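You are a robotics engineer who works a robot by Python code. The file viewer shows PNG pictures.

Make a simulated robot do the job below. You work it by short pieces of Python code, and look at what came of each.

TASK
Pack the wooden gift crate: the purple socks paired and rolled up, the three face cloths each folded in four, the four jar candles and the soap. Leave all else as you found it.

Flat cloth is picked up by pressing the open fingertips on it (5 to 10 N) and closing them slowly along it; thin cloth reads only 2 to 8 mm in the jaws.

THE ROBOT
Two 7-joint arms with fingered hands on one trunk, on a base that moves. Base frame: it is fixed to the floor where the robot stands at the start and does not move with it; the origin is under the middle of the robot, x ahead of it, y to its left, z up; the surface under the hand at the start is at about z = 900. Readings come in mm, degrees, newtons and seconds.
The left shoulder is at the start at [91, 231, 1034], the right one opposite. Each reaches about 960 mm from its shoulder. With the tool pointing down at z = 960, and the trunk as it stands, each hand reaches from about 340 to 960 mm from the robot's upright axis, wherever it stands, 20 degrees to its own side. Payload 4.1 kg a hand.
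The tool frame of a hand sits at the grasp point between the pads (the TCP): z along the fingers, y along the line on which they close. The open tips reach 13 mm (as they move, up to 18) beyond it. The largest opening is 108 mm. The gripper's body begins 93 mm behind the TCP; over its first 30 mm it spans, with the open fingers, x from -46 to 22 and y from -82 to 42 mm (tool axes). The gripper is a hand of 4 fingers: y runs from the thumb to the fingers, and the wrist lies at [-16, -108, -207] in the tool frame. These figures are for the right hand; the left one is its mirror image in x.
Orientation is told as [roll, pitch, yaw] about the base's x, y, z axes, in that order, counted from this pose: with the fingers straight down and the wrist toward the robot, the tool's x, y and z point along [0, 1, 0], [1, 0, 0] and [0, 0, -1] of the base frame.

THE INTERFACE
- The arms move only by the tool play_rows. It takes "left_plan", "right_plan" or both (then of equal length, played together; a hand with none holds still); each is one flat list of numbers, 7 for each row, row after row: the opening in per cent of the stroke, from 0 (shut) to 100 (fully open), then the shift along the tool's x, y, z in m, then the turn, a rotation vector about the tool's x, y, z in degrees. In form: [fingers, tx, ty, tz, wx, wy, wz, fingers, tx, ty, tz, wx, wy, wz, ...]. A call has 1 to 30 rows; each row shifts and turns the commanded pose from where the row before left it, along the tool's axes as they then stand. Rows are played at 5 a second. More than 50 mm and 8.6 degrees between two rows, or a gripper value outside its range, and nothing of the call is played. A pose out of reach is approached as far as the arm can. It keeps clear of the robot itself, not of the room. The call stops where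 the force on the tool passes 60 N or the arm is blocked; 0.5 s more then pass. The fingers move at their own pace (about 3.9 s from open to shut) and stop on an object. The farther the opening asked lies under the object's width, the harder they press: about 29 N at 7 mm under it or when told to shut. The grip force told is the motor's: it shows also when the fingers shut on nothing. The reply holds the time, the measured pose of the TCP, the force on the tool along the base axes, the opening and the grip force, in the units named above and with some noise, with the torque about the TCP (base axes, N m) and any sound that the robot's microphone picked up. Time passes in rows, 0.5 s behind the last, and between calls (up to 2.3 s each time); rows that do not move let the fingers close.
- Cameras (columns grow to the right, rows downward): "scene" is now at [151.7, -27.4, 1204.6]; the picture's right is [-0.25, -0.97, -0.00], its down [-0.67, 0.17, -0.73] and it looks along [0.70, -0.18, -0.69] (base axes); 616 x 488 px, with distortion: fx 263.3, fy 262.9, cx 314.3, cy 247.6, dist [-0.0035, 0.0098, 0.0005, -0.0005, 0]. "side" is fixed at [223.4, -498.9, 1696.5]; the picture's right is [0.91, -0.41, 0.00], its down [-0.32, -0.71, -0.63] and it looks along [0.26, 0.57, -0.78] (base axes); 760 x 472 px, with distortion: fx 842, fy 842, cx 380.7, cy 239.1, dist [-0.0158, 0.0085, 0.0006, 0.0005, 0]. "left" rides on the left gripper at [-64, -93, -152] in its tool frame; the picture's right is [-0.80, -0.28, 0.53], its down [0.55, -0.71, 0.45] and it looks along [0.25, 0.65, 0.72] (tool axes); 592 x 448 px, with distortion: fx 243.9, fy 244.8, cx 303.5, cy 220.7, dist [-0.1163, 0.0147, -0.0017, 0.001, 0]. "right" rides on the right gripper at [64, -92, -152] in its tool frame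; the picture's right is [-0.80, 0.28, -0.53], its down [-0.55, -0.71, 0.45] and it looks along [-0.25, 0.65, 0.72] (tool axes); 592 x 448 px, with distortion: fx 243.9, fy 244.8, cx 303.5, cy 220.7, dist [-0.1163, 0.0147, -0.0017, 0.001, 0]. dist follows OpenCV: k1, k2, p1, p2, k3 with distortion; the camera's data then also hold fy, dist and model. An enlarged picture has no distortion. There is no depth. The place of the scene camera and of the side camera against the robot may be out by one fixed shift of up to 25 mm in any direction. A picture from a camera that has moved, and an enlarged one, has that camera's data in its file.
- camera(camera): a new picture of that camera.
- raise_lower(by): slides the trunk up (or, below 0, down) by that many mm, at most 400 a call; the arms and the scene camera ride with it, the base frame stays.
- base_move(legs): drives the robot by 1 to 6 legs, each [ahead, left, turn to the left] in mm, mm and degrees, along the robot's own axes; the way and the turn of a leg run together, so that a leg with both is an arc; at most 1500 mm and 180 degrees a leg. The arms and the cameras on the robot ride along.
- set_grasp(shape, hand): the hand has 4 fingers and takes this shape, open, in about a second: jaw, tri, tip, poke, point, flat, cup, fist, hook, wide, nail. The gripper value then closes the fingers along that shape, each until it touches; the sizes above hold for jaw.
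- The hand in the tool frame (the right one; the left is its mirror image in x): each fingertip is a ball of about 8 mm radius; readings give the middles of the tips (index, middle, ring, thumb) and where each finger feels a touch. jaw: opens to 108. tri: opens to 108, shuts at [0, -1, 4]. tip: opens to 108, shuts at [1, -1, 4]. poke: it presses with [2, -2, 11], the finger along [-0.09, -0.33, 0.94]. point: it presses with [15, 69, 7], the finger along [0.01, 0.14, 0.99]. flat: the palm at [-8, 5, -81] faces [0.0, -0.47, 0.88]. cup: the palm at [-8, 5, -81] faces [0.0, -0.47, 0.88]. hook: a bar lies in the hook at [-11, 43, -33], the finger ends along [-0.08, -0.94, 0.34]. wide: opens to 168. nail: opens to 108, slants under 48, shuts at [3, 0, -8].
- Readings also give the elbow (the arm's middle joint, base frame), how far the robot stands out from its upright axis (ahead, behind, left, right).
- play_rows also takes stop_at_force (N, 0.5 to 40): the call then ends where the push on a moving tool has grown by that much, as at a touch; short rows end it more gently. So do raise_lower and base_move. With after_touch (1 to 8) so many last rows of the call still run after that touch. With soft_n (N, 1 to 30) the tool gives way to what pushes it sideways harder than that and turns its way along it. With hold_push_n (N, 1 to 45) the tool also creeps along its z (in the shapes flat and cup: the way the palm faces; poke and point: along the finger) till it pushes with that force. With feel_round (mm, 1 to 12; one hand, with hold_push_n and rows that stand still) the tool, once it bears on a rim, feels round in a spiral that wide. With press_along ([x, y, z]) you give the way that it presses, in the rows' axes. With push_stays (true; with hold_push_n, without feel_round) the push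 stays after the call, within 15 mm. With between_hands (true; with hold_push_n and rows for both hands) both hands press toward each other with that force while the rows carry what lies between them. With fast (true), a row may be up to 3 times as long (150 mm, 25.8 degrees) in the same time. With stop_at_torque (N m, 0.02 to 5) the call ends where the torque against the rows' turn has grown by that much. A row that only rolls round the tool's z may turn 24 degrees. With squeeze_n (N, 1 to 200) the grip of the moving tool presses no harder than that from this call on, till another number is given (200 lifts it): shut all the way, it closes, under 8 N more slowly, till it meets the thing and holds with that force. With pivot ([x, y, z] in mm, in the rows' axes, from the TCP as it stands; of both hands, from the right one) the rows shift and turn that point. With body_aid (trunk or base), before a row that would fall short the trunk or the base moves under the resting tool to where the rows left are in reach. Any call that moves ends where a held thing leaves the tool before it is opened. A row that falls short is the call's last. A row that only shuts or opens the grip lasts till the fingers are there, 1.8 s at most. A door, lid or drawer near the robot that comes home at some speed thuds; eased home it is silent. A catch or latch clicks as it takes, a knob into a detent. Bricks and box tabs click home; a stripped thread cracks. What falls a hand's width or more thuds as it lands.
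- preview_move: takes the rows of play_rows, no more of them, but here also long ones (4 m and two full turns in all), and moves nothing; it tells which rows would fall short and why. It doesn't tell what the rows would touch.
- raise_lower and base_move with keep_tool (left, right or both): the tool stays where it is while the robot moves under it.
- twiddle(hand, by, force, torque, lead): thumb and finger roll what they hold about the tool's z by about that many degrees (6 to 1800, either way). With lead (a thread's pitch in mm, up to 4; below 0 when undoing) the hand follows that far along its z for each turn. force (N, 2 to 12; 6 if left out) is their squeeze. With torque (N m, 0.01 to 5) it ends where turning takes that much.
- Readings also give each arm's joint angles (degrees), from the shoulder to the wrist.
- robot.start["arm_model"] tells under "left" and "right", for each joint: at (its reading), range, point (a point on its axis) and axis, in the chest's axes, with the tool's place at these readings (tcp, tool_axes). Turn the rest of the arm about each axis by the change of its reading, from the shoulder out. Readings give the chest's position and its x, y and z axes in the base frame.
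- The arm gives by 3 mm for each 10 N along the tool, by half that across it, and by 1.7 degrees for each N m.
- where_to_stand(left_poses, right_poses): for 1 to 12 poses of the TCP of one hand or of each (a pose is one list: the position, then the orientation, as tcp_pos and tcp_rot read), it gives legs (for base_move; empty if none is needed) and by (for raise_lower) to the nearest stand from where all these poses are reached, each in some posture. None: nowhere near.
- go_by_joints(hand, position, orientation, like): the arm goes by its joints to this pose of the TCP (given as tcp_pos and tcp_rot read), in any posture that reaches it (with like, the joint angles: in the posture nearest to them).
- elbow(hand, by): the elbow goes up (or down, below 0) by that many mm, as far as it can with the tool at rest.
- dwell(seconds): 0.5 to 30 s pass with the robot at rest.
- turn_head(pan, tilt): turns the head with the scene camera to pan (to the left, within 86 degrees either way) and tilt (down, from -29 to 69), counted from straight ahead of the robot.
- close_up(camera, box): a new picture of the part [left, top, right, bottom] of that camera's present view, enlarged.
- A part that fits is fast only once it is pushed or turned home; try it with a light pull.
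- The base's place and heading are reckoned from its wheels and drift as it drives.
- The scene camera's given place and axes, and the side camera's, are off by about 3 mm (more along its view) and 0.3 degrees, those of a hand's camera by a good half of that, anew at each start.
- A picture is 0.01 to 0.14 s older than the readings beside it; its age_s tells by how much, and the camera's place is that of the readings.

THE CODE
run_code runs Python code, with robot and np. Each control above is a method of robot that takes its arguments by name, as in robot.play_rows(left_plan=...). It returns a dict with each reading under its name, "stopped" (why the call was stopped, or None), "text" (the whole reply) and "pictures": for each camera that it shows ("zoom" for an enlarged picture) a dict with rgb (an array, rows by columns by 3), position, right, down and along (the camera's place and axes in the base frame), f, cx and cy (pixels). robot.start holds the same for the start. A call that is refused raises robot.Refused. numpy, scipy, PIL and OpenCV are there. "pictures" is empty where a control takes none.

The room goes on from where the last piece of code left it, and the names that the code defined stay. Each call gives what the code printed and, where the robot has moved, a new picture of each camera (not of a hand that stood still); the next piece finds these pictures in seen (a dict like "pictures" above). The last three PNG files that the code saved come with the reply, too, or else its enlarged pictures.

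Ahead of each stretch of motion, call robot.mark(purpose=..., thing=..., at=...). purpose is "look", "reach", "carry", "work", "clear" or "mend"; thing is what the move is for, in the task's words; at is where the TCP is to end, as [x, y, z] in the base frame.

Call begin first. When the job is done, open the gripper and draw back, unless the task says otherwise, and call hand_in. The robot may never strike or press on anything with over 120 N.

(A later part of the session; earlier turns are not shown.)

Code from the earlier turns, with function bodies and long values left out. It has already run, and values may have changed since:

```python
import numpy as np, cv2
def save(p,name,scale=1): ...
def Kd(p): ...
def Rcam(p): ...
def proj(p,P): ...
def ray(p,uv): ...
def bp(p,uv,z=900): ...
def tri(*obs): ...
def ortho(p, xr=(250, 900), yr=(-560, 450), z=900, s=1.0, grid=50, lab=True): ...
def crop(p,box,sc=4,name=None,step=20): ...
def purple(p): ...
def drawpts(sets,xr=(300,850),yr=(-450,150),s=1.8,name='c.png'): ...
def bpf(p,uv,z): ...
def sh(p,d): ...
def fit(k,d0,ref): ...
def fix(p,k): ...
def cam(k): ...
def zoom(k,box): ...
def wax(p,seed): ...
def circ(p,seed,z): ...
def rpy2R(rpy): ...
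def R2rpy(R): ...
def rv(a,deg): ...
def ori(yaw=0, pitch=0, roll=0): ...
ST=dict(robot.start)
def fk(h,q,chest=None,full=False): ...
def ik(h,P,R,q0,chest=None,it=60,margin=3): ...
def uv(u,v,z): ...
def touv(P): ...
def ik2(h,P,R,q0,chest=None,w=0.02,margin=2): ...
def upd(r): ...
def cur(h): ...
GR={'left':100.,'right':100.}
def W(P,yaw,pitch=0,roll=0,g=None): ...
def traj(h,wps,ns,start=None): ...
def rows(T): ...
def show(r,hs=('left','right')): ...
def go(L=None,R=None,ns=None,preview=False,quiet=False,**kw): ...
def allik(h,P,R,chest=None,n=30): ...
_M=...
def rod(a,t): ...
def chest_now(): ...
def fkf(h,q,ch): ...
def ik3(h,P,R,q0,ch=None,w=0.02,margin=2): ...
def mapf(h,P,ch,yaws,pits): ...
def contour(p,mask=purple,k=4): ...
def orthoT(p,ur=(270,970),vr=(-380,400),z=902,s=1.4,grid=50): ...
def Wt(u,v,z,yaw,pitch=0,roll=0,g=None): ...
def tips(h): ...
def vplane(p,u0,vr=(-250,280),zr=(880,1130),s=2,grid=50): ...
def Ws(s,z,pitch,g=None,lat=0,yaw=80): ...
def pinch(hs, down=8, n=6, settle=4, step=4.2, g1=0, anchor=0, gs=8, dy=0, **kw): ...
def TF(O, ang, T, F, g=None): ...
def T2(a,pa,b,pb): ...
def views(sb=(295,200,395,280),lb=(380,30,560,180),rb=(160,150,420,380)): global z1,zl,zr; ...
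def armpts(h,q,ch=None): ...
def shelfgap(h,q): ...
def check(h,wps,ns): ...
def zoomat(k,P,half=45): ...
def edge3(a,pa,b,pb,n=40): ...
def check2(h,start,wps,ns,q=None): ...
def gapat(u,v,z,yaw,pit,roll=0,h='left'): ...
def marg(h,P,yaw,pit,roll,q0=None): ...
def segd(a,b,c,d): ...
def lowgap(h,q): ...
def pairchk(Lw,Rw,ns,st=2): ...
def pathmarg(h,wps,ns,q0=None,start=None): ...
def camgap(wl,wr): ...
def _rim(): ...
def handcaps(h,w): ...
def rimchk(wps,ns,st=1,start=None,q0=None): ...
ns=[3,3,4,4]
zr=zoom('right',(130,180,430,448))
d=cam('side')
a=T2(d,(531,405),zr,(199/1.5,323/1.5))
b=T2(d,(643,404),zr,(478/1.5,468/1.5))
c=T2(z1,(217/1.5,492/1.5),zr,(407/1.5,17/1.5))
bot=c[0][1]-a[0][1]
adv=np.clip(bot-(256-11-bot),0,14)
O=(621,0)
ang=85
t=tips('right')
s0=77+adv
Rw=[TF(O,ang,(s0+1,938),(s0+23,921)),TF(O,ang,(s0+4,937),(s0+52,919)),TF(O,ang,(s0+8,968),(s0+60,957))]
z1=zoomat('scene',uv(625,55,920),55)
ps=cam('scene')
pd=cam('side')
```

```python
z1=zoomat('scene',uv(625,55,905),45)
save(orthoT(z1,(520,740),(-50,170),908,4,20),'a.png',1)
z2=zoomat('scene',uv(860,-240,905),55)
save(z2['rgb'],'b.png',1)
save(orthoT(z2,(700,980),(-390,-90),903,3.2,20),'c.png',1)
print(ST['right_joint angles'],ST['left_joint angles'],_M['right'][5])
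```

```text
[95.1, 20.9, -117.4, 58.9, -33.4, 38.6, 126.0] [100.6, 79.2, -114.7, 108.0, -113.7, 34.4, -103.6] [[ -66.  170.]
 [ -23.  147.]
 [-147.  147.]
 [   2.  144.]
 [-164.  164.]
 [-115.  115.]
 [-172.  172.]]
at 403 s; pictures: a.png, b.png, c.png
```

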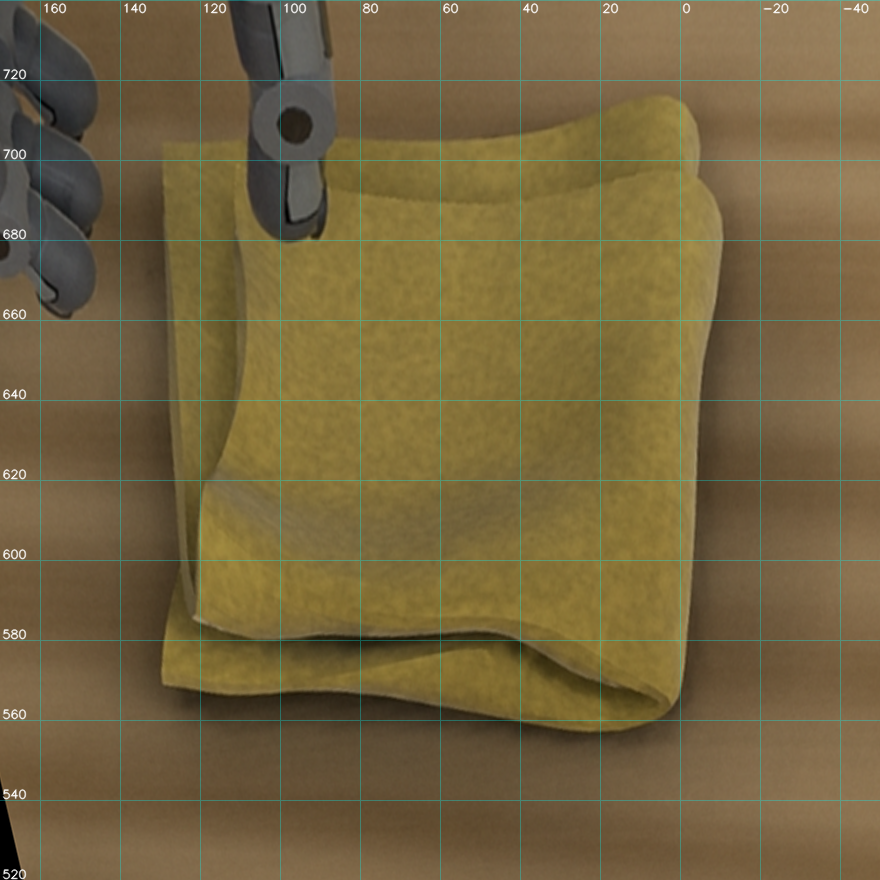

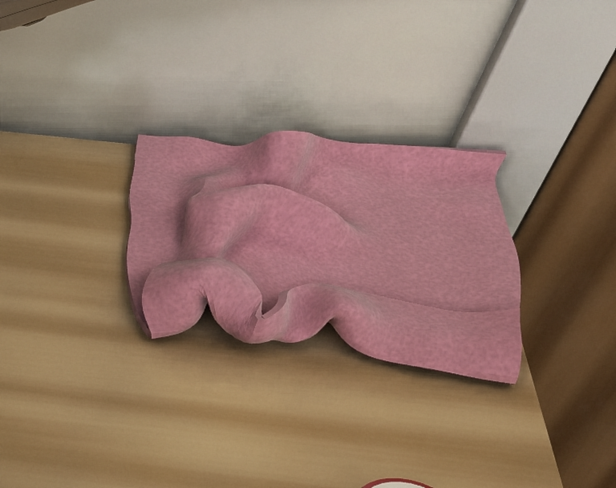

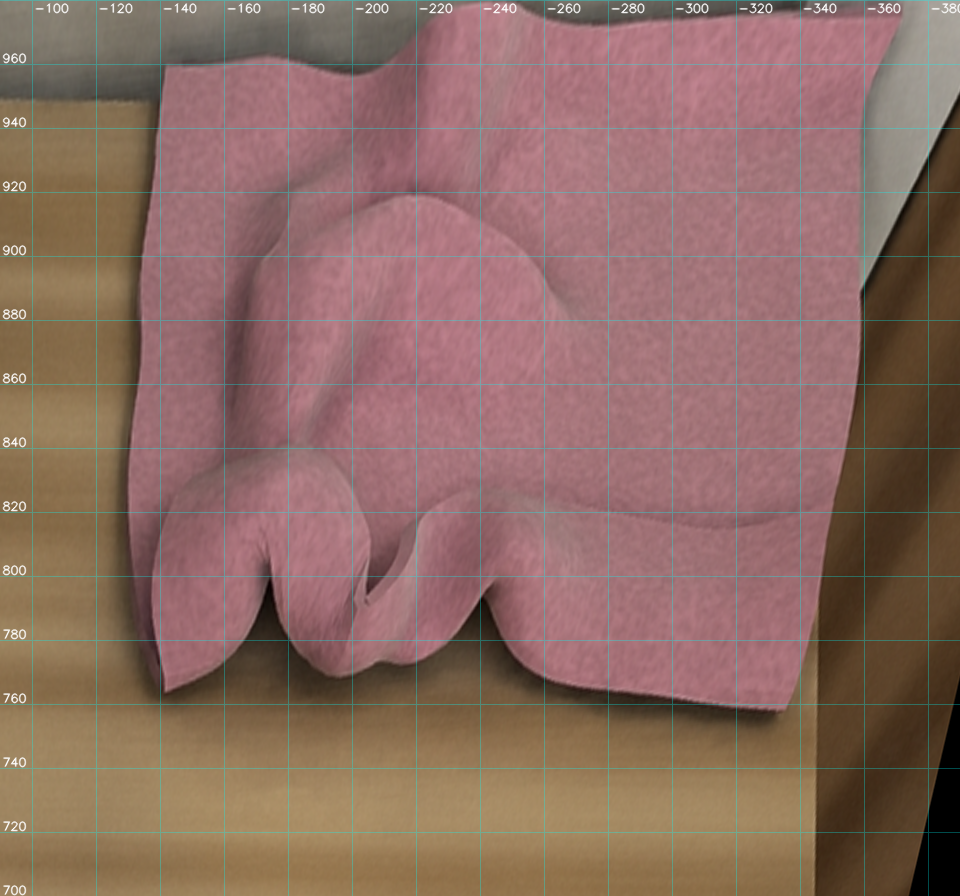

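```python
zc=zoomat('scene',uv(630,620,930),70); save(zc['rgb'],'a.png',1.6)
pl=cam('left'); save(pl['rgb'],'b.png',1.6)
Rw=[Wt(634,80,1015,60,-14,0,36),Wt(660,-100,1040,35,-12,0,40),Wt(700,-250,1020,-10,-5,0,45)]
print(pathmarg('right',Rw,[5,6,8]))
go(R=Rw,ns=[5,6,8],preview=True)
for pit in(-25,-15,0,15):
  for roll in (-15,0,15):
    Rw=[Wt(634,80,1015,62,pit/2-6,roll/2,36),Wt(660,-100,1040,40,pit,roll,40),Wt(700,-250,1020,-10,-5,0,45)]
    print(pit,roll,pathmarg('right',Rw,[5,6,8]))
```

```text
(-99, -99, [106.0, 57.0, -145.0, 82.0, -31.0, 12.0, 170.0])
right max step 37.1 max turn 7.5
right hand would fall short: row 17, 18 (row 17: joint 3, 7 at its end (1 is at the shoulder); short by 8.0 mm and 3.0 degrees; another posture of the arm reaches the last pose; with body_aid the robot looks for a place from which the rows are in reach)
right fingertips at the last pose, as now bent (base frame): [[597.0, -469.0, 1011.0], [594.0, -488.0, 1010.0], [592.0, -505.0, 1015.0], [543.0, -471.0, 1017.0]]
-25 -15 (-99, -99, [106.0, 57.0, -145.0, 82.0, -31.0, 12.0, 170.0])
-25 0 (-99, -99, [106.0, 57.0, -145.0, 82.0, -31.0, 12.0, 170.0])
-25 15 (-99, -99, [106.0, 57.0, -145.0, 82.0, -31.0, 12.0, 170.0])
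-15 -15 (-99, -99, [106.0, 57.0, -145.0, 82.0, -31.0, 12.0, 170.0])
-15 0 (-99, -99, [106.0, 57.0, -145.0, 82.0, -31.0, 12.0, 170.0])
-15 15 (-99, -99, [106.0, 57.0, -145.0, 82.0, -31.0, 12.0, 170.0])
0 -15 (-99, -99, [106.0, 57.0, -145.0, 82.0, -31.0, 12.0, 170.0])
0 0 (-99, -99, [106.0, 57.0, -145.0, 82.0, -31.0, 12.0, 170.0])
0 15 (-99, -99, [106.0, 57.0, -145.0, 82.0, -31.0, 12.0, 170.0])
15 -15 (2, 8, [106.0, 59.0, -138.0, 101.0, 55.0, -20.0, 86.0])
15 0 (-99, -99, [106.0, 57.0, -145.0, 82.0, -31.0, 12.0, 170.0])
15 15 (-99, -99, [106.0, 57.0, -145.0, 82.0, -31.0, 12.0, 170.0])
at 403 s; pictures: scene, side, a.png, b.png
```

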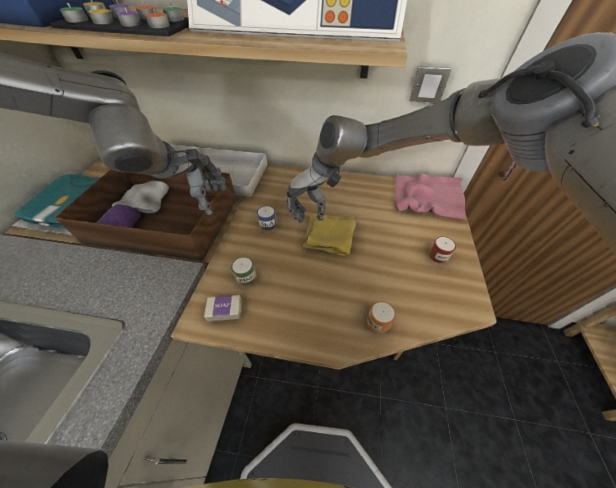

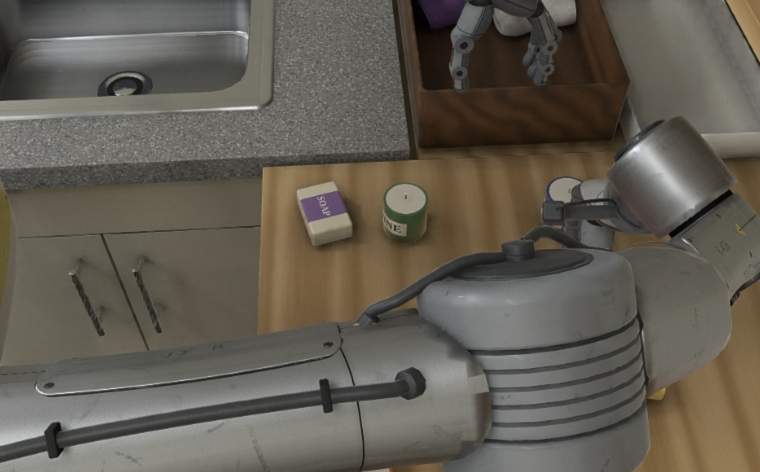

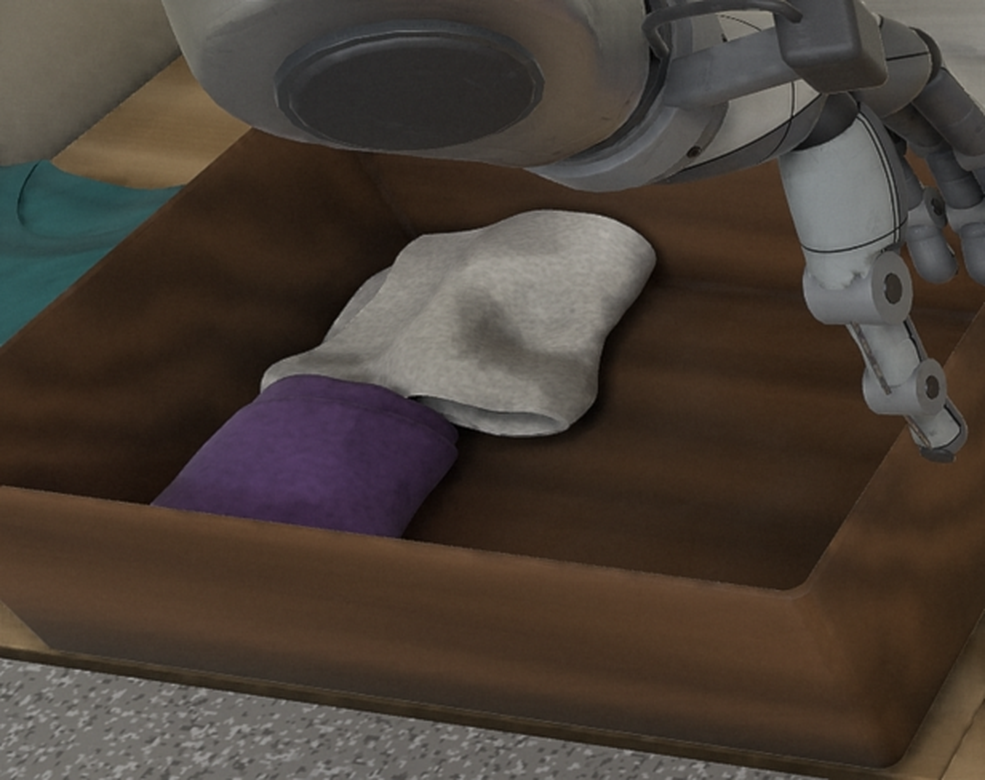

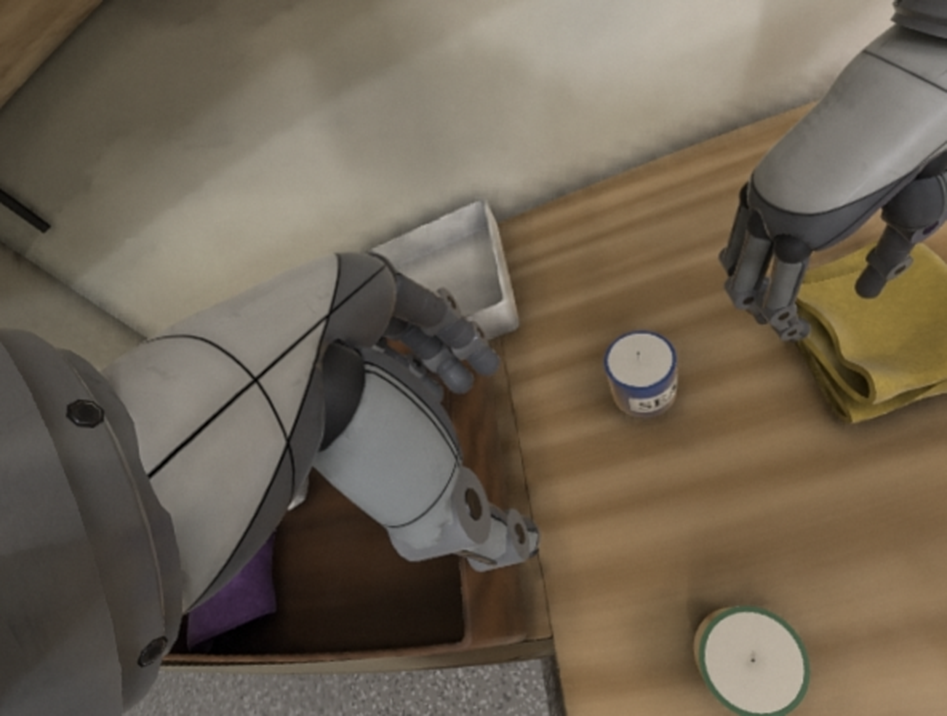

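```python
for pit,roll in((15,-15),(20,-20),(25,-10),(25,-25),(10,-25),(30,0)):
  for y2 in (40,20):
    Rw=[Wt(634,80,1015,60,pit/2-4,roll/2,36),Wt(660,-100,1040,y2+8,pit,roll,40),Wt(710,-230,1020,-15,pit/2,roll/3,45)]
    print(pit,roll,y2,pathmarg('right',Rw,[5,7,8]))
    go(R=Rw,ns=[5,7,8],preview=True)
```

```text
15 -15 40 (7, 17, [98.0, 61.0, -129.0, 106.0, 26.0, -38.0, 109.0])
right max step 31.2 max turn 10.9
every row is in reach
right fingertips at the last pose, as now bent (base frame): [[615.0, -457.0, 1016.0], [610.0, -475.0, 1017.0], [606.0, -491.0, 1023.0], [561.0, -454.0, 1012.0]]
15 -15 20 (12, 27, [92.0, 63.0, -120.0, 106.0, 29.0, -42.0, 101.0])
right max step 31.2 max turn 7.0
every row is in reach
right fingertips at the last pose, as now bent (base frame): [[615.0, -457.0, 1016.0], [610.0, -475.0, 1017.0], [605.0, -491.0, 1023.0], [561.0, -454.0, 1012.0]]
20 -20 40 (16, 24, [93.0, 63.0, -122.0, 107.0, 24.0, -44.0, 106.0])
right max step 31.2 max turn 10.8
every row is in reach
right fingertips at the last pose, as now bent (base frame): [[615.0, -457.0, 1017.0], [610.0, -475.0, 1018.0], [605.0, -491.0, 1025.0], [561.0, -454.0, 1010.0]]
20 -20 20 (17, 32, [88.0, 64.0, -115.0, 108.0, 25.0, -47.0, 100.0])
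right max step 31.2 max turn 7.0
every row is in reach
right fingertips at the last pose, as now bent (base frame): [[615.0, -457.0, 1017.0], [610.0, -475.0, 1018.0], [605.0, -491.0, 1025.0], [561.0, -454.0, 1010.0]]
25 -10 40 (26, 29, [88.0, 65.0, -117.0, 107.0, 18.0, -43.0, 107.0])
right max step 31.2 max turn 11.0
every row is in reach
right fingertips at the last pose, as now bent (base frame): [[615.0, -457.0, 1019.0], [610.0, -475.0, 1019.0], [605.0, -491.0, 1025.0], [562.0, -454.0, 1009.0]]
25 -10 20 (27, 32, [87.0, 65.0, -115.0, 107.0, 19.0, -43.0, 105.0])
right max step 31.2 max turn 7.1
every row is in reach
right fingertips at the last pose, as now bent (base frame): [[615.0, -457.0, 1019.0], [610.0, -475.0, 1019.0], [605.0, -491.0, 1025.0], [562.0, -454.0, 1009.0]]
25 -25 40 (25, 31, [88.0, 64.0, -116.0, 108.0, 21.0, -49.0, 103.0])
right max step 31.2 max turn 10.7
every row is in reach
right fingertips at the last pose, as now bent (base frame): [[615.0, -458.0, 1018.0], [610.0, -476.0, 1020.0], [605.0, -491.0, 1027.0], [562.0, -454.0, 1009.0]]
25 -25 20 (22, 35, [84.0, 64.0, -110.0, 108.0, 22.0, -51.0, 99.0])
right max step 31.2 max turn 7.0
every row is in reach
right fingertips at the last pose, as now bent (base frame): [[615.0, -458.0, 1018.0], [610.0, -476.0, 1020.0], [605.0, -491.0, 1027.0], [562.0, -454.0, 1009.0]]
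10 -25 40 (4, 20, [98.0, 60.0, -127.0, 106.0, 34.0, -42.0, 101.0])
right max step 31.2 max turn 11.1
every row is in reach
right fingertips at the last pose, as now bent (base frame): [[615.0, -457.0, 1015.0], [610.0, -476.0, 1016.0], [606.0, -491.0, 1024.0], [561.0, -454.0, 1013.0]]
10 -25 20 (3, 31, [91.0, 62.0, -116.0, 106.0, 35.0, -47.0, 93.0])
right max step 31.2 max turn 7.3
every row is in reach
right fingertips at the last pose, as now bent (base frame): [[615.0, -457.0, 1015.0], [609.0, -476.0, 1016.0], [606.0, -491.0, 1024.0], [561.0, -454.0, 1013.0]]
30 0 40 (31, 36, [81.0, 68.0, -109.0, 107.0, 14.0, -42.0, 106.0])
right max step 31.2 max turn 11.4
every row is in reach
right fingertips at the last pose, as now bent (base frame): [[615.0, -457.0, 1021.0], [610.0, -475.0, 1019.0], [605.0, -491.0, 1024.0], [562.0, -454.0, 1008.0]]
30 0 20 (31, 36, [79.0, 68.0, -106.0, 107.0, 15.0, -42.0, 105.0])
right max step 31.2 max turn 7.6
every row is in reach
right fingertips at the last pose, as now bent (base frame): [[615.0, -457.0, 1020.0], [610.0, -475.0, 1019.0], [605.0, -491.0, 1024.0], [562.0, -454.0, 1008.0]]
at 403 s; pictures: scene, side
```

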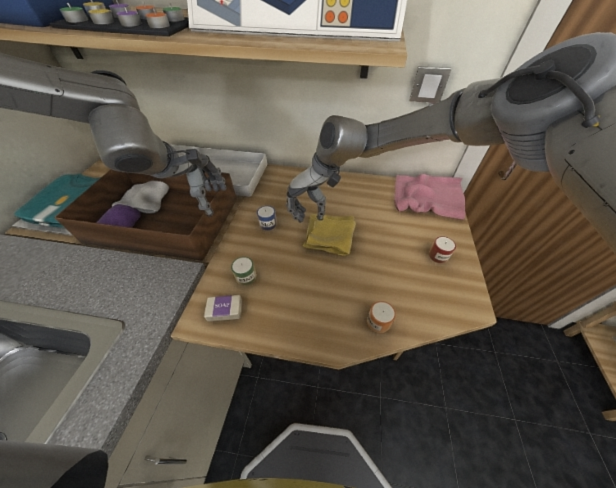

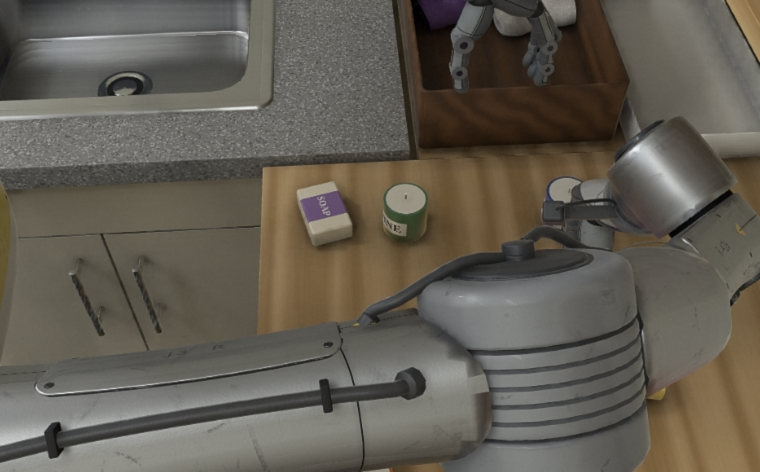

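```python
Rw=[Wt(634,80,1015,60,7,-5,36),Wt(660,-100,1040,30,25,-10,40),Wt(700,-285,1020,-15,12,-3,45),Wt(703,-310,1010,-20,8,0,45),Wt(703,-310,1010,-20,8,0,45)]
Lw=[Wt(570,336,1053,-8,0,-10,70),Wt(578,290,1050,12,0,-10,69),Wt(610,140,1020,48,1,-9,68),Wt(630,56,975,66,1,-8,68),Wt(631,51,950,68,1,-8,68)]
ns=[5,7,8,5,3]
pairchk(Lw,Rw,ns)
go(Lw,Rw,ns,preview=True)
print(pathmarg('left',Lw,ns),pathmarg('right',Rw,ns))
```

```text
0 arms 187 | shelf 124 57 | low ('pine', 186) ('sea', 139)
2 arms 199 | shelf 124 57 | low ('pine', 186) ('sea', 161)
4 arms 227 | shelf 124 58 | low ('pine', 185) ('table', 181)
6 arms 258 | shelf 124 71 | low ('pine', 184) ('berry', 162)
8 arms 295 | shelf 123 110 | low ('pine', 179) ('berry', 133)
10 arms 326 | shelf 120 154 | low ('pine', 174) ('berry', 120)
12 arms 326 | shelf 114 176 | low ('pine', 170) ('berry', 121)
14 arms 325 | shelf 104 193 | low ('pine', 167) ('berry', 123)
16 arms 316 | shelf 88 209 | low ('pine', 168) ('berry', 124)
18 arms 273 | shelf 69 222 | low ('sea', 173) ('berry', 124)
20 arms 235 | shelf 52 228 | low ('sea', 181) ('berry', 125)
22 arms 192 | shelf 40 237 | low ('table', 180) ('berry', 126)
24 arms 158 | shelf 42 244 | low ('table', 160) ('berry', 126)
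26 arms 148 | shelf 56 245 | low ('table', 140) ('berry', 126)
28 arms 143 | shelf 69 246 | low ('table', 125) ('berry', 126)
left max step 23.6 max turn 4.9
right max step 31.0 max turn 7.0
every row is in reach
left fingertips at the last pose, as now bent (base frame): [[636.0, -130.0, 946.0], [618.0, -123.0, 944.0], [601.0, -116.0, 945.0], [589.0, -208.0, 944.0]]
right fingertips at the last pose, as now bent (base frame): [[581.0, -532.0, 1007.0], [574.0, -550.0, 1006.0], [568.0, -566.0, 1011.0], [527.0, -524.0, 1000.0]]
(21, 23, [94.0, 11.0, -107.0, 55.0, -95.0, 92.0, -30.0]) (27, 38, [79.0, 73.0, -107.0, 106.0, 28.0, -38.0, 95.0])
at 403 s; pictures: scene, side
```

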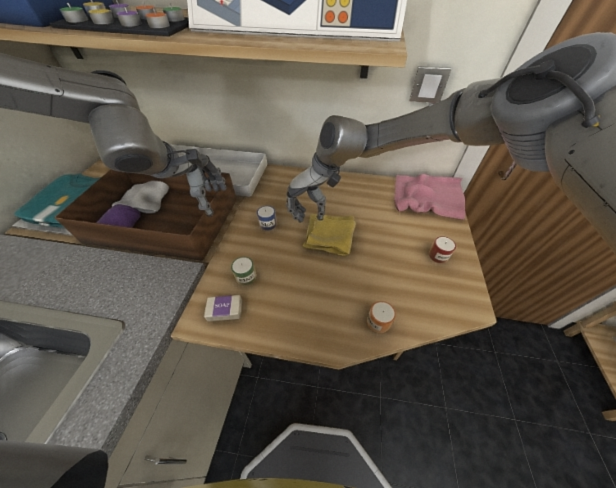

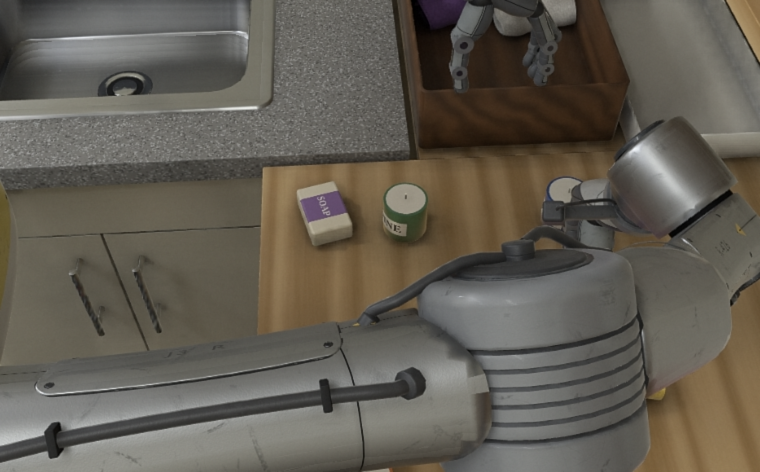

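```python
Rw=[Wt(634,80,1015,60,7,-5,36),Wt(660,-100,1040,30,25,-10,40),Wt(698,-255,1020,-15,12,-3,45),Wt(703,-275,1010,-20,8,0,45),Wt(703,-275,1010,-20,8,0,45)]
robot.mark(purpose='reach',thing='yellow face cloth (folded in four)',at=uv(631,51,950).tolist())
r=go(Lw,Rw,ns)
print(ST['right_joint angles'],ST['left_joint angles'],tips('left'))
z1=zoomat('scene',uv(625,55,905),45); save(z1['rgb'],'a.png',1.4)
zr=zoomat('right',uv(850,-240,910),120); save(zr['rgb'],'b.png',1.6)
```

```text
t 409.4 stopped: None
  left pos [610.3, -168.6, 949.5] uv [631.2  50.3] rot [-7.7, -1.4, 67.8] F [-1.2, -1.2, 0.4] open 74.9 grip 0.1 q [  92   13 -101   57 -101   95  -30]
  right pos [564.6, -498.8, 1007.4] uv [ 701.2 -275.6] rot [0.3, -7.7, -20.1] F [1.0, 3.2, -2.1] open 46.6 grip 0.0 q [  92   68 -125  107   23  -36  111]
  | left joints allow a turn about the tool's z of: [220.0, -210.0] | right joints allow a turn about the tool's z of: [150.0, -360.0]
[92.5, 68.0, -124.6, 106.9, 22.6, -36.5, 110.8] [91.5, 12.7, -100.6, 57.1, -101.4, 95.3, -29.7] [[642.4  93.7 947.7]
 [623.8  94.8 945.5]
 [605.2  96.3 945.8]
 [625.    5.7 944.7]]
at 409 s; pictures: scene, right, left, side, a.png, b.png
```

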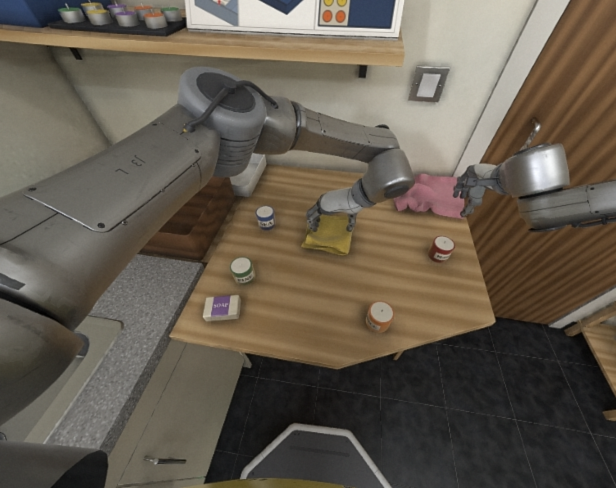

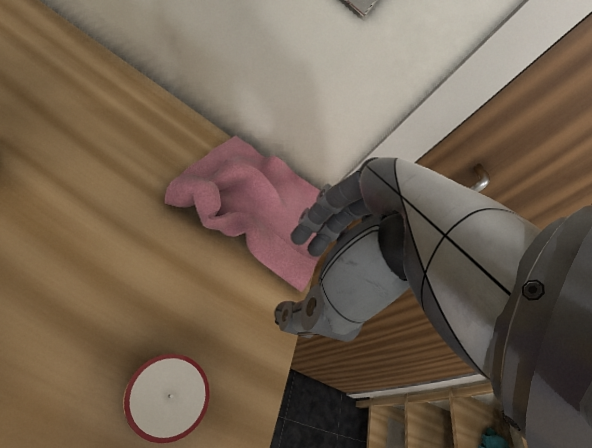

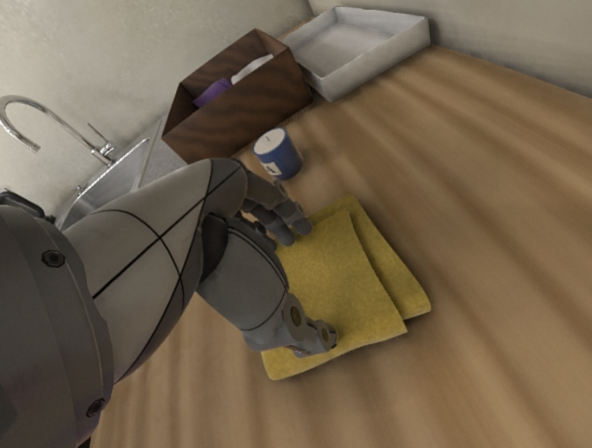

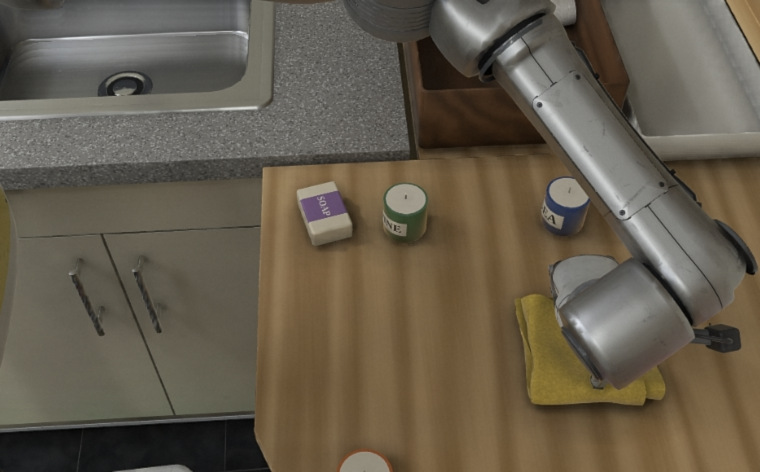

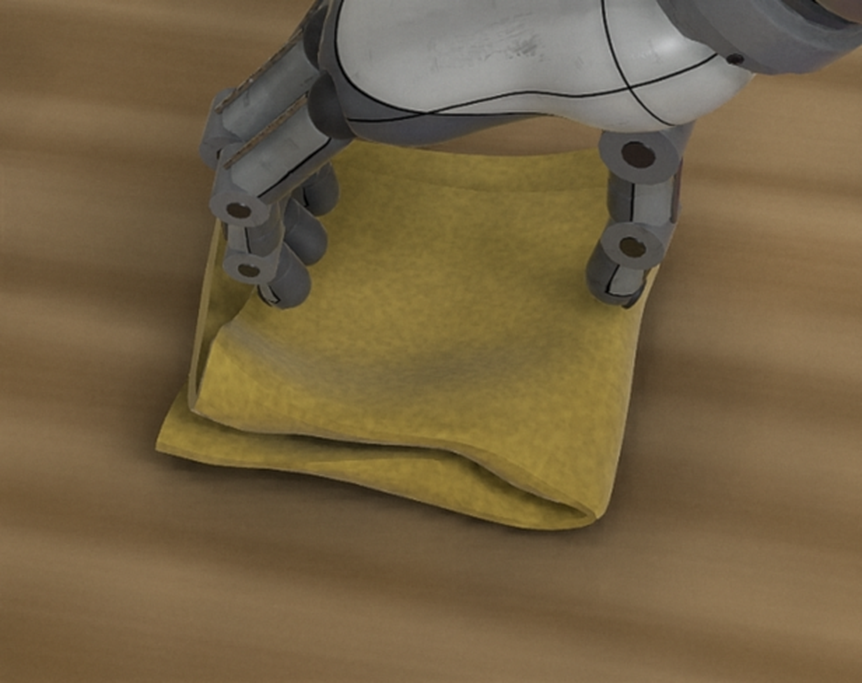

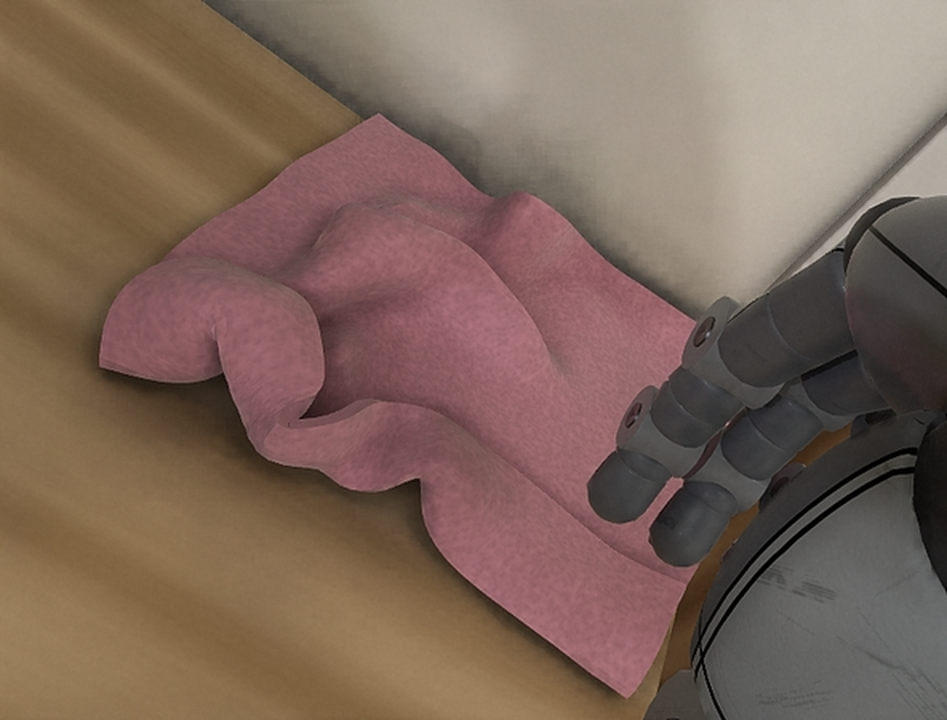

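```python
r=pinch(['left'],down=18,n=6,settle=4,g1=12,squeeze_n=12)
z1=zoomat('scene',uv(625,55,915),45); save(z1['rgb'],'a.png',1.4)
zl=zoomat('left',uv(630,50,920),130); save(zl['rgb'],'b.png',1.4)
zs=zoomat('side',uv(630,50,920),110); save(zs['rgb'],'c.png',1.2)
```

```text
t 417.3 stopped: None
  left pos [611.2, -167.6, 926.1] uv [631.7  51.6] rot [-7.6, -1.6, 67.8] F [0.3, 1.6, 6.7] open 25.9 grip 11.9 q [  90   11 -102   54 -102   94  -30]
  | left_mean force: [0.34, -0.07, 4.56] | right_mean force: [1.07, 3.12, -2.17] | left joints allow a turn about the tool's z of: [220.0, -210.0]
  tips left [[-8.4, 18.9, 3.8], [10.6, 21.6, 4.6], [26.9, 18.3, 1.0], [0.2, -17.3, 2.6]] [[641.2, 70.2, 924.0], [622.6, 73.7, 920.7], [605.9, 71.0, 922.1], [631.1, 34.3, 923.0]]
at 417 s; pictures: scene, left, side, a.png, b.png, c.png
```

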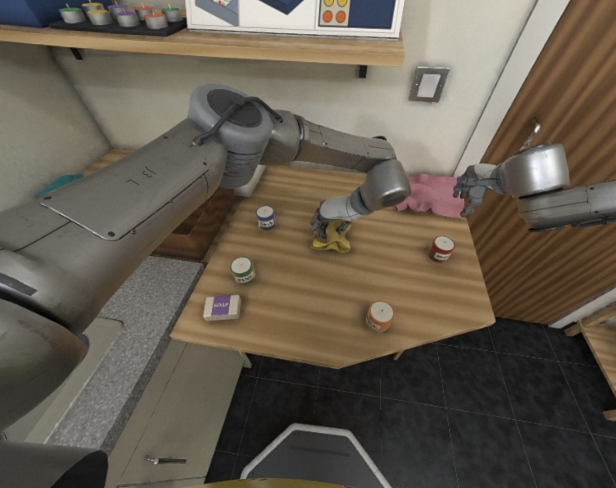

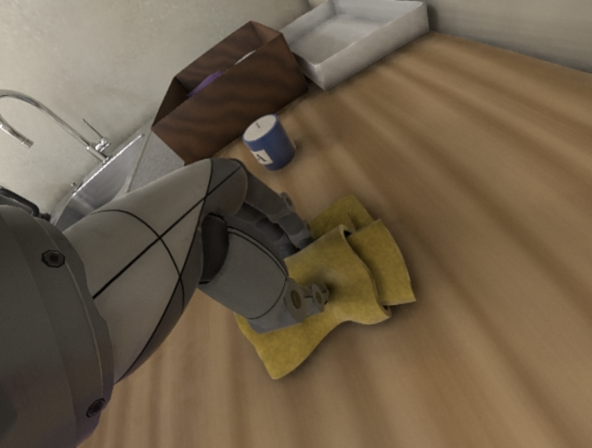

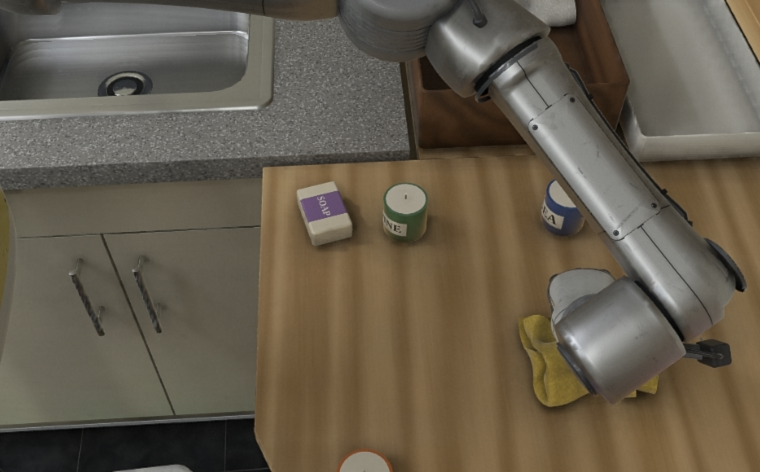

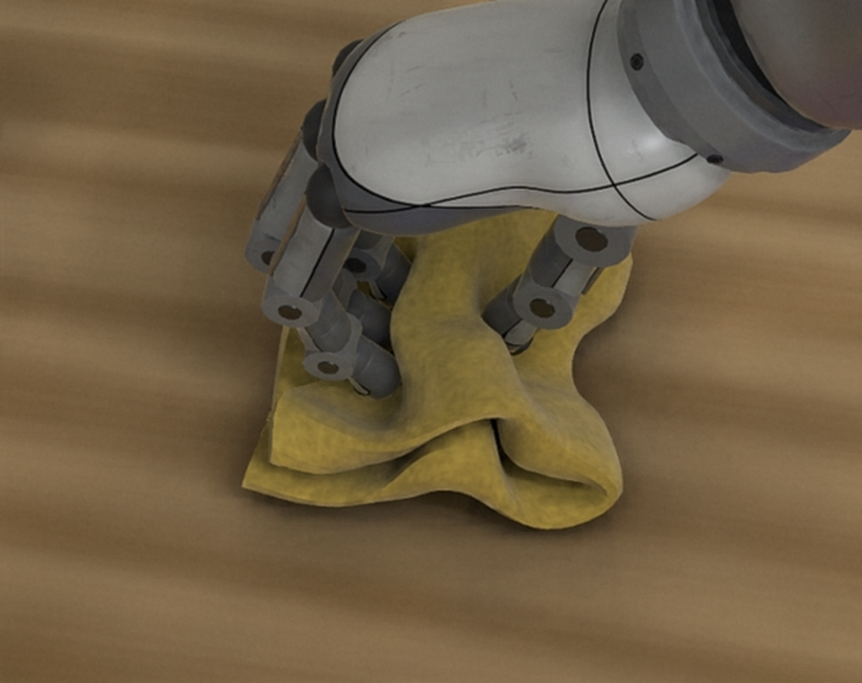

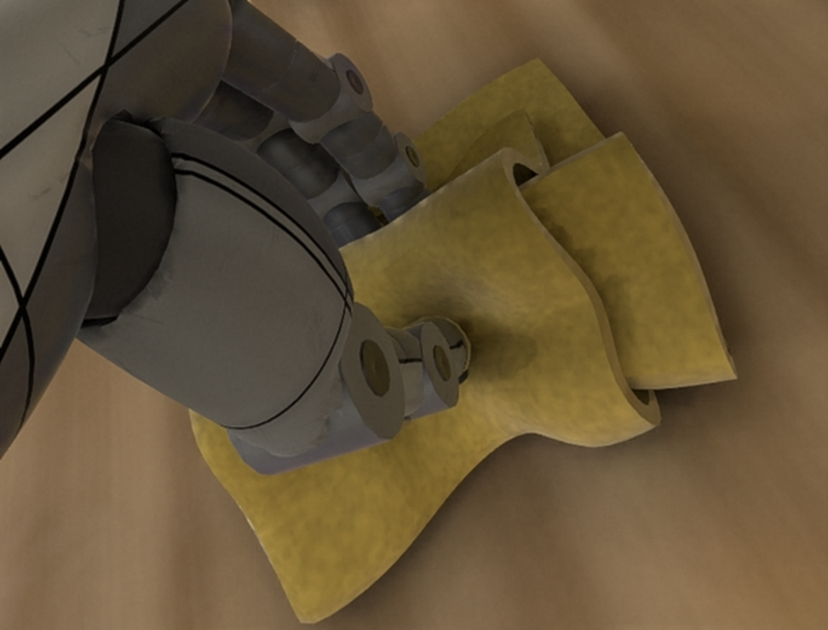

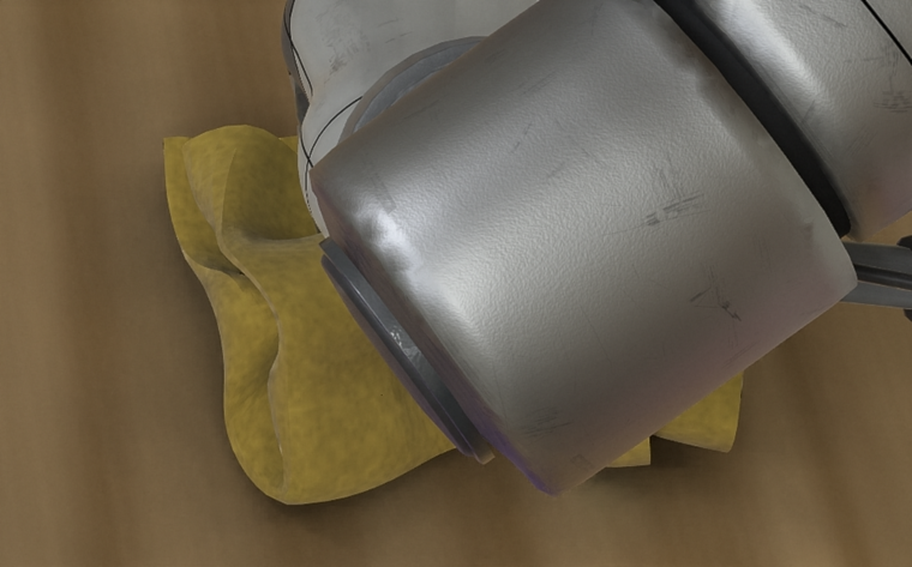

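```python
Lw=[Wt(630,53,965,68,1,-8),Wt(605,115,1025,68,1,-9),Wt(566,225,1058,68,1,-10)]
ns=[4,5,5]
pairchk(Lw,None,ns,st=3)
robot.mark(purpose='carry',thing='yellow face cloth (folded in four)',at=uv(674,655,975).tolist())
r=go(Lw[:2],None,ns[:2])
z1=zoomat('scene',uv(605,115,1000),50); save(z1['rgb'],'a.png',1.4)
zl=zoomat('left',uv(605,115,1000),140); save(zl['rgb'],'b.png',1.4)
```

```text
0 arms 107 | shelf 92 214 | low ('table', 101) ('berry', 120)
3 arms 109 | shelf 67 214 | low ('table', 128) ('berry', 120)
6 arms 122 | shelf 38 214 | low ('table', 165) ('berry', 120)
9 arms 170 | shelf 26 214 | low ('table', 200) ('berry', 120)
12 arms 255 | shelf 44 214 | low ('sea', 192) ('berry', 120)
14 arms 288 | shelf 54 214 | low ('pine', 190) ('berry', 120)
t 419.8 stopped: None
  left pos [607.3, -99.2, 1023.1] uv [604.6 114.5] rot [-9.1, -0.7, 68.4] F [0.0, -1.5, -1.1] open 17.3 grip 12.1 q [  97   28 -100   78  -99   98  -24]
  | left joints allow a turn about the tool's z of: [220.0, -210.0]
at 420 s; pictures: scene, left, side, a.png, b.png
```

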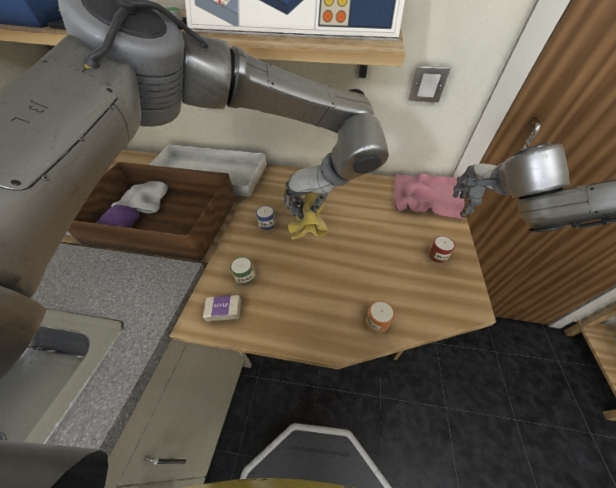

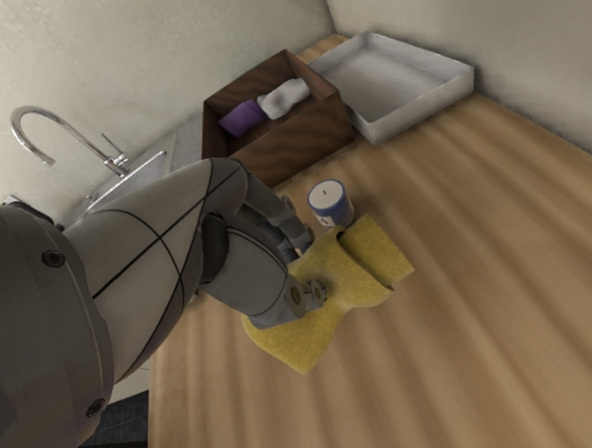

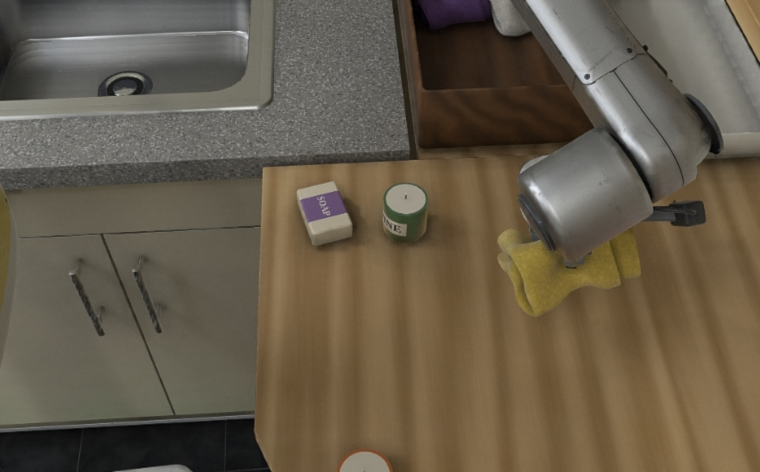

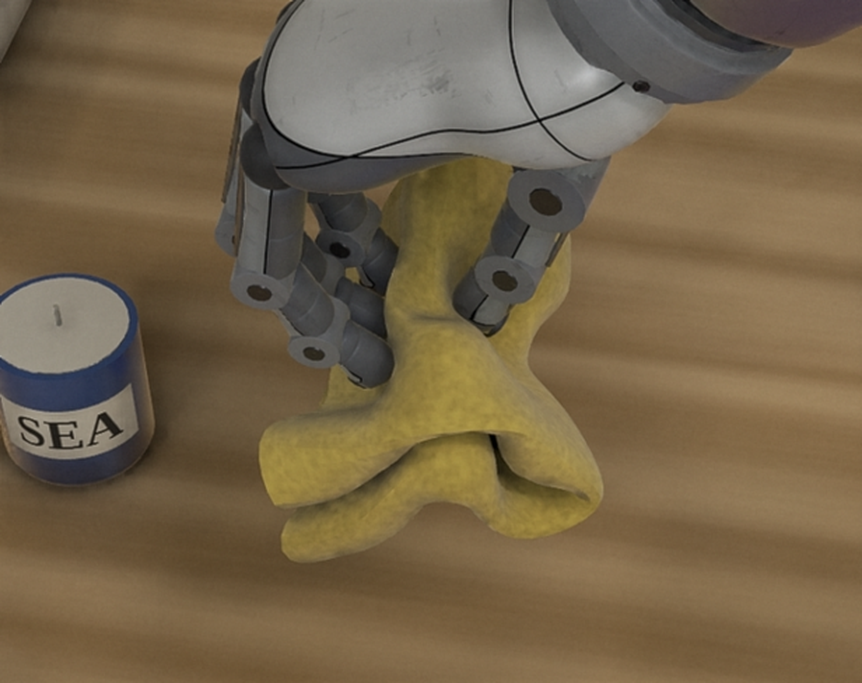

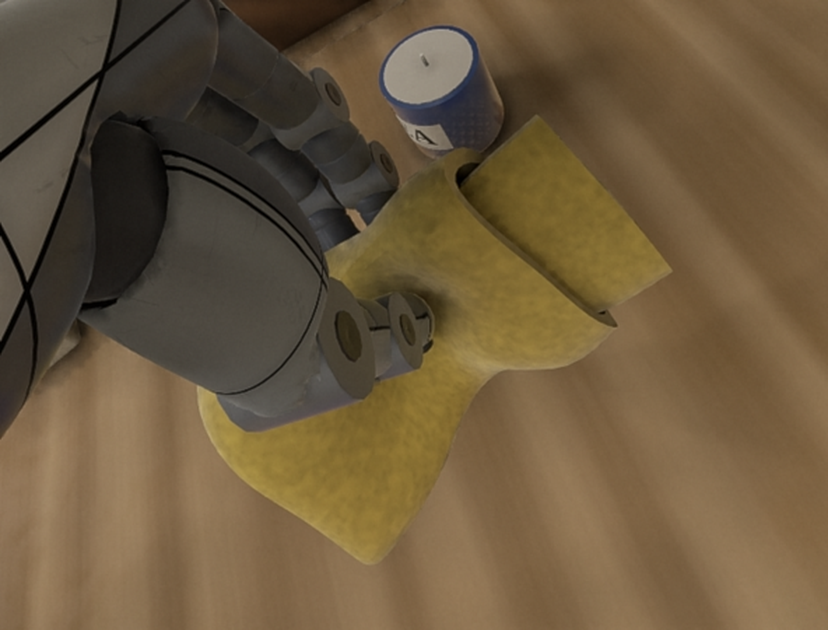

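```python
Lw=[Wt(568,230,1060,68,1,-10),Wt(570,400,1072,68,1,-11),Wt(620,565,1040,69,1,-11),Wt(660,668,1008,70,1,-10)]
ns=[5,6,6,6]
check('left',Lw,ns); rimchk(Lw,ns,st=2); print(pathmarg('left',Lw,ns))
go(Lw,None,ns,preview=True)
```

```text
left shelf/wall gap [27, 31, 44, 58, 64, 64, 62, 52, 41, 34, 29, 29, 29]
rim gap [225, 201, 156, 114, 72, 55, 63, 82, 92, 102, 82, 50]
(19, 44, [80.0, 67.0, -102.0, 50.0, -106.0, 62.0, -79.0])
left max step 33.4 max turn 0.3
every row is in reach
left fingertips at the last pose, as now bent (base frame): [[863.0, 413.0, 1005.0], [847.0, 420.0, 1002.0], [829.0, 422.0, 1001.0], [845.0, 388.0, 1005.0]]
at 420 s; pictures: scene, side
```

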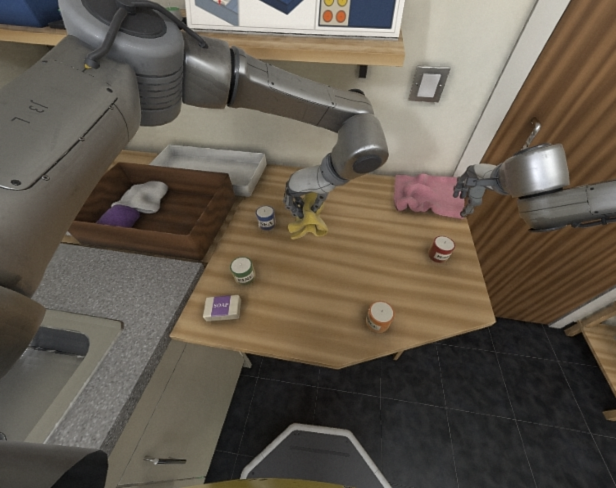

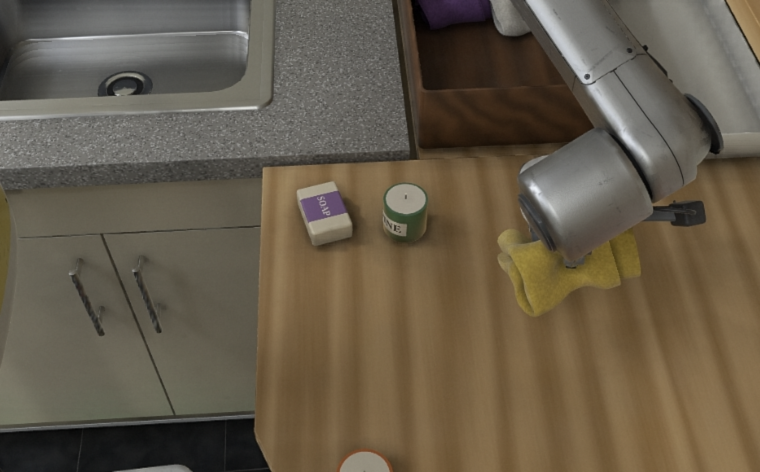

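```python
r=go(Lw,None,ns)
z1=zoomat('scene',uv(660,660,975),45); save(z1['rgb'],'a.png',1.4)
zl=zoomat('left',uv(660,665,970),150); save(zl['rgb'],'b.png',1.4)
```

```text
t 426.3 stopped: None
  left pos [849.9, 400.9, 1006.9] uv [661.5 667.4] rot [-10.4, -1.0, 69.8] F [0.0, -0.5, -0.6] open 17.3 grip 12.1 q [  81   67 -104   51 -105   61  -78]
  | left joints allow a turn about the tool's z of: [50.0, -40.0]
at 427 s; pictures: scene, left, side, a.png, b.png
```

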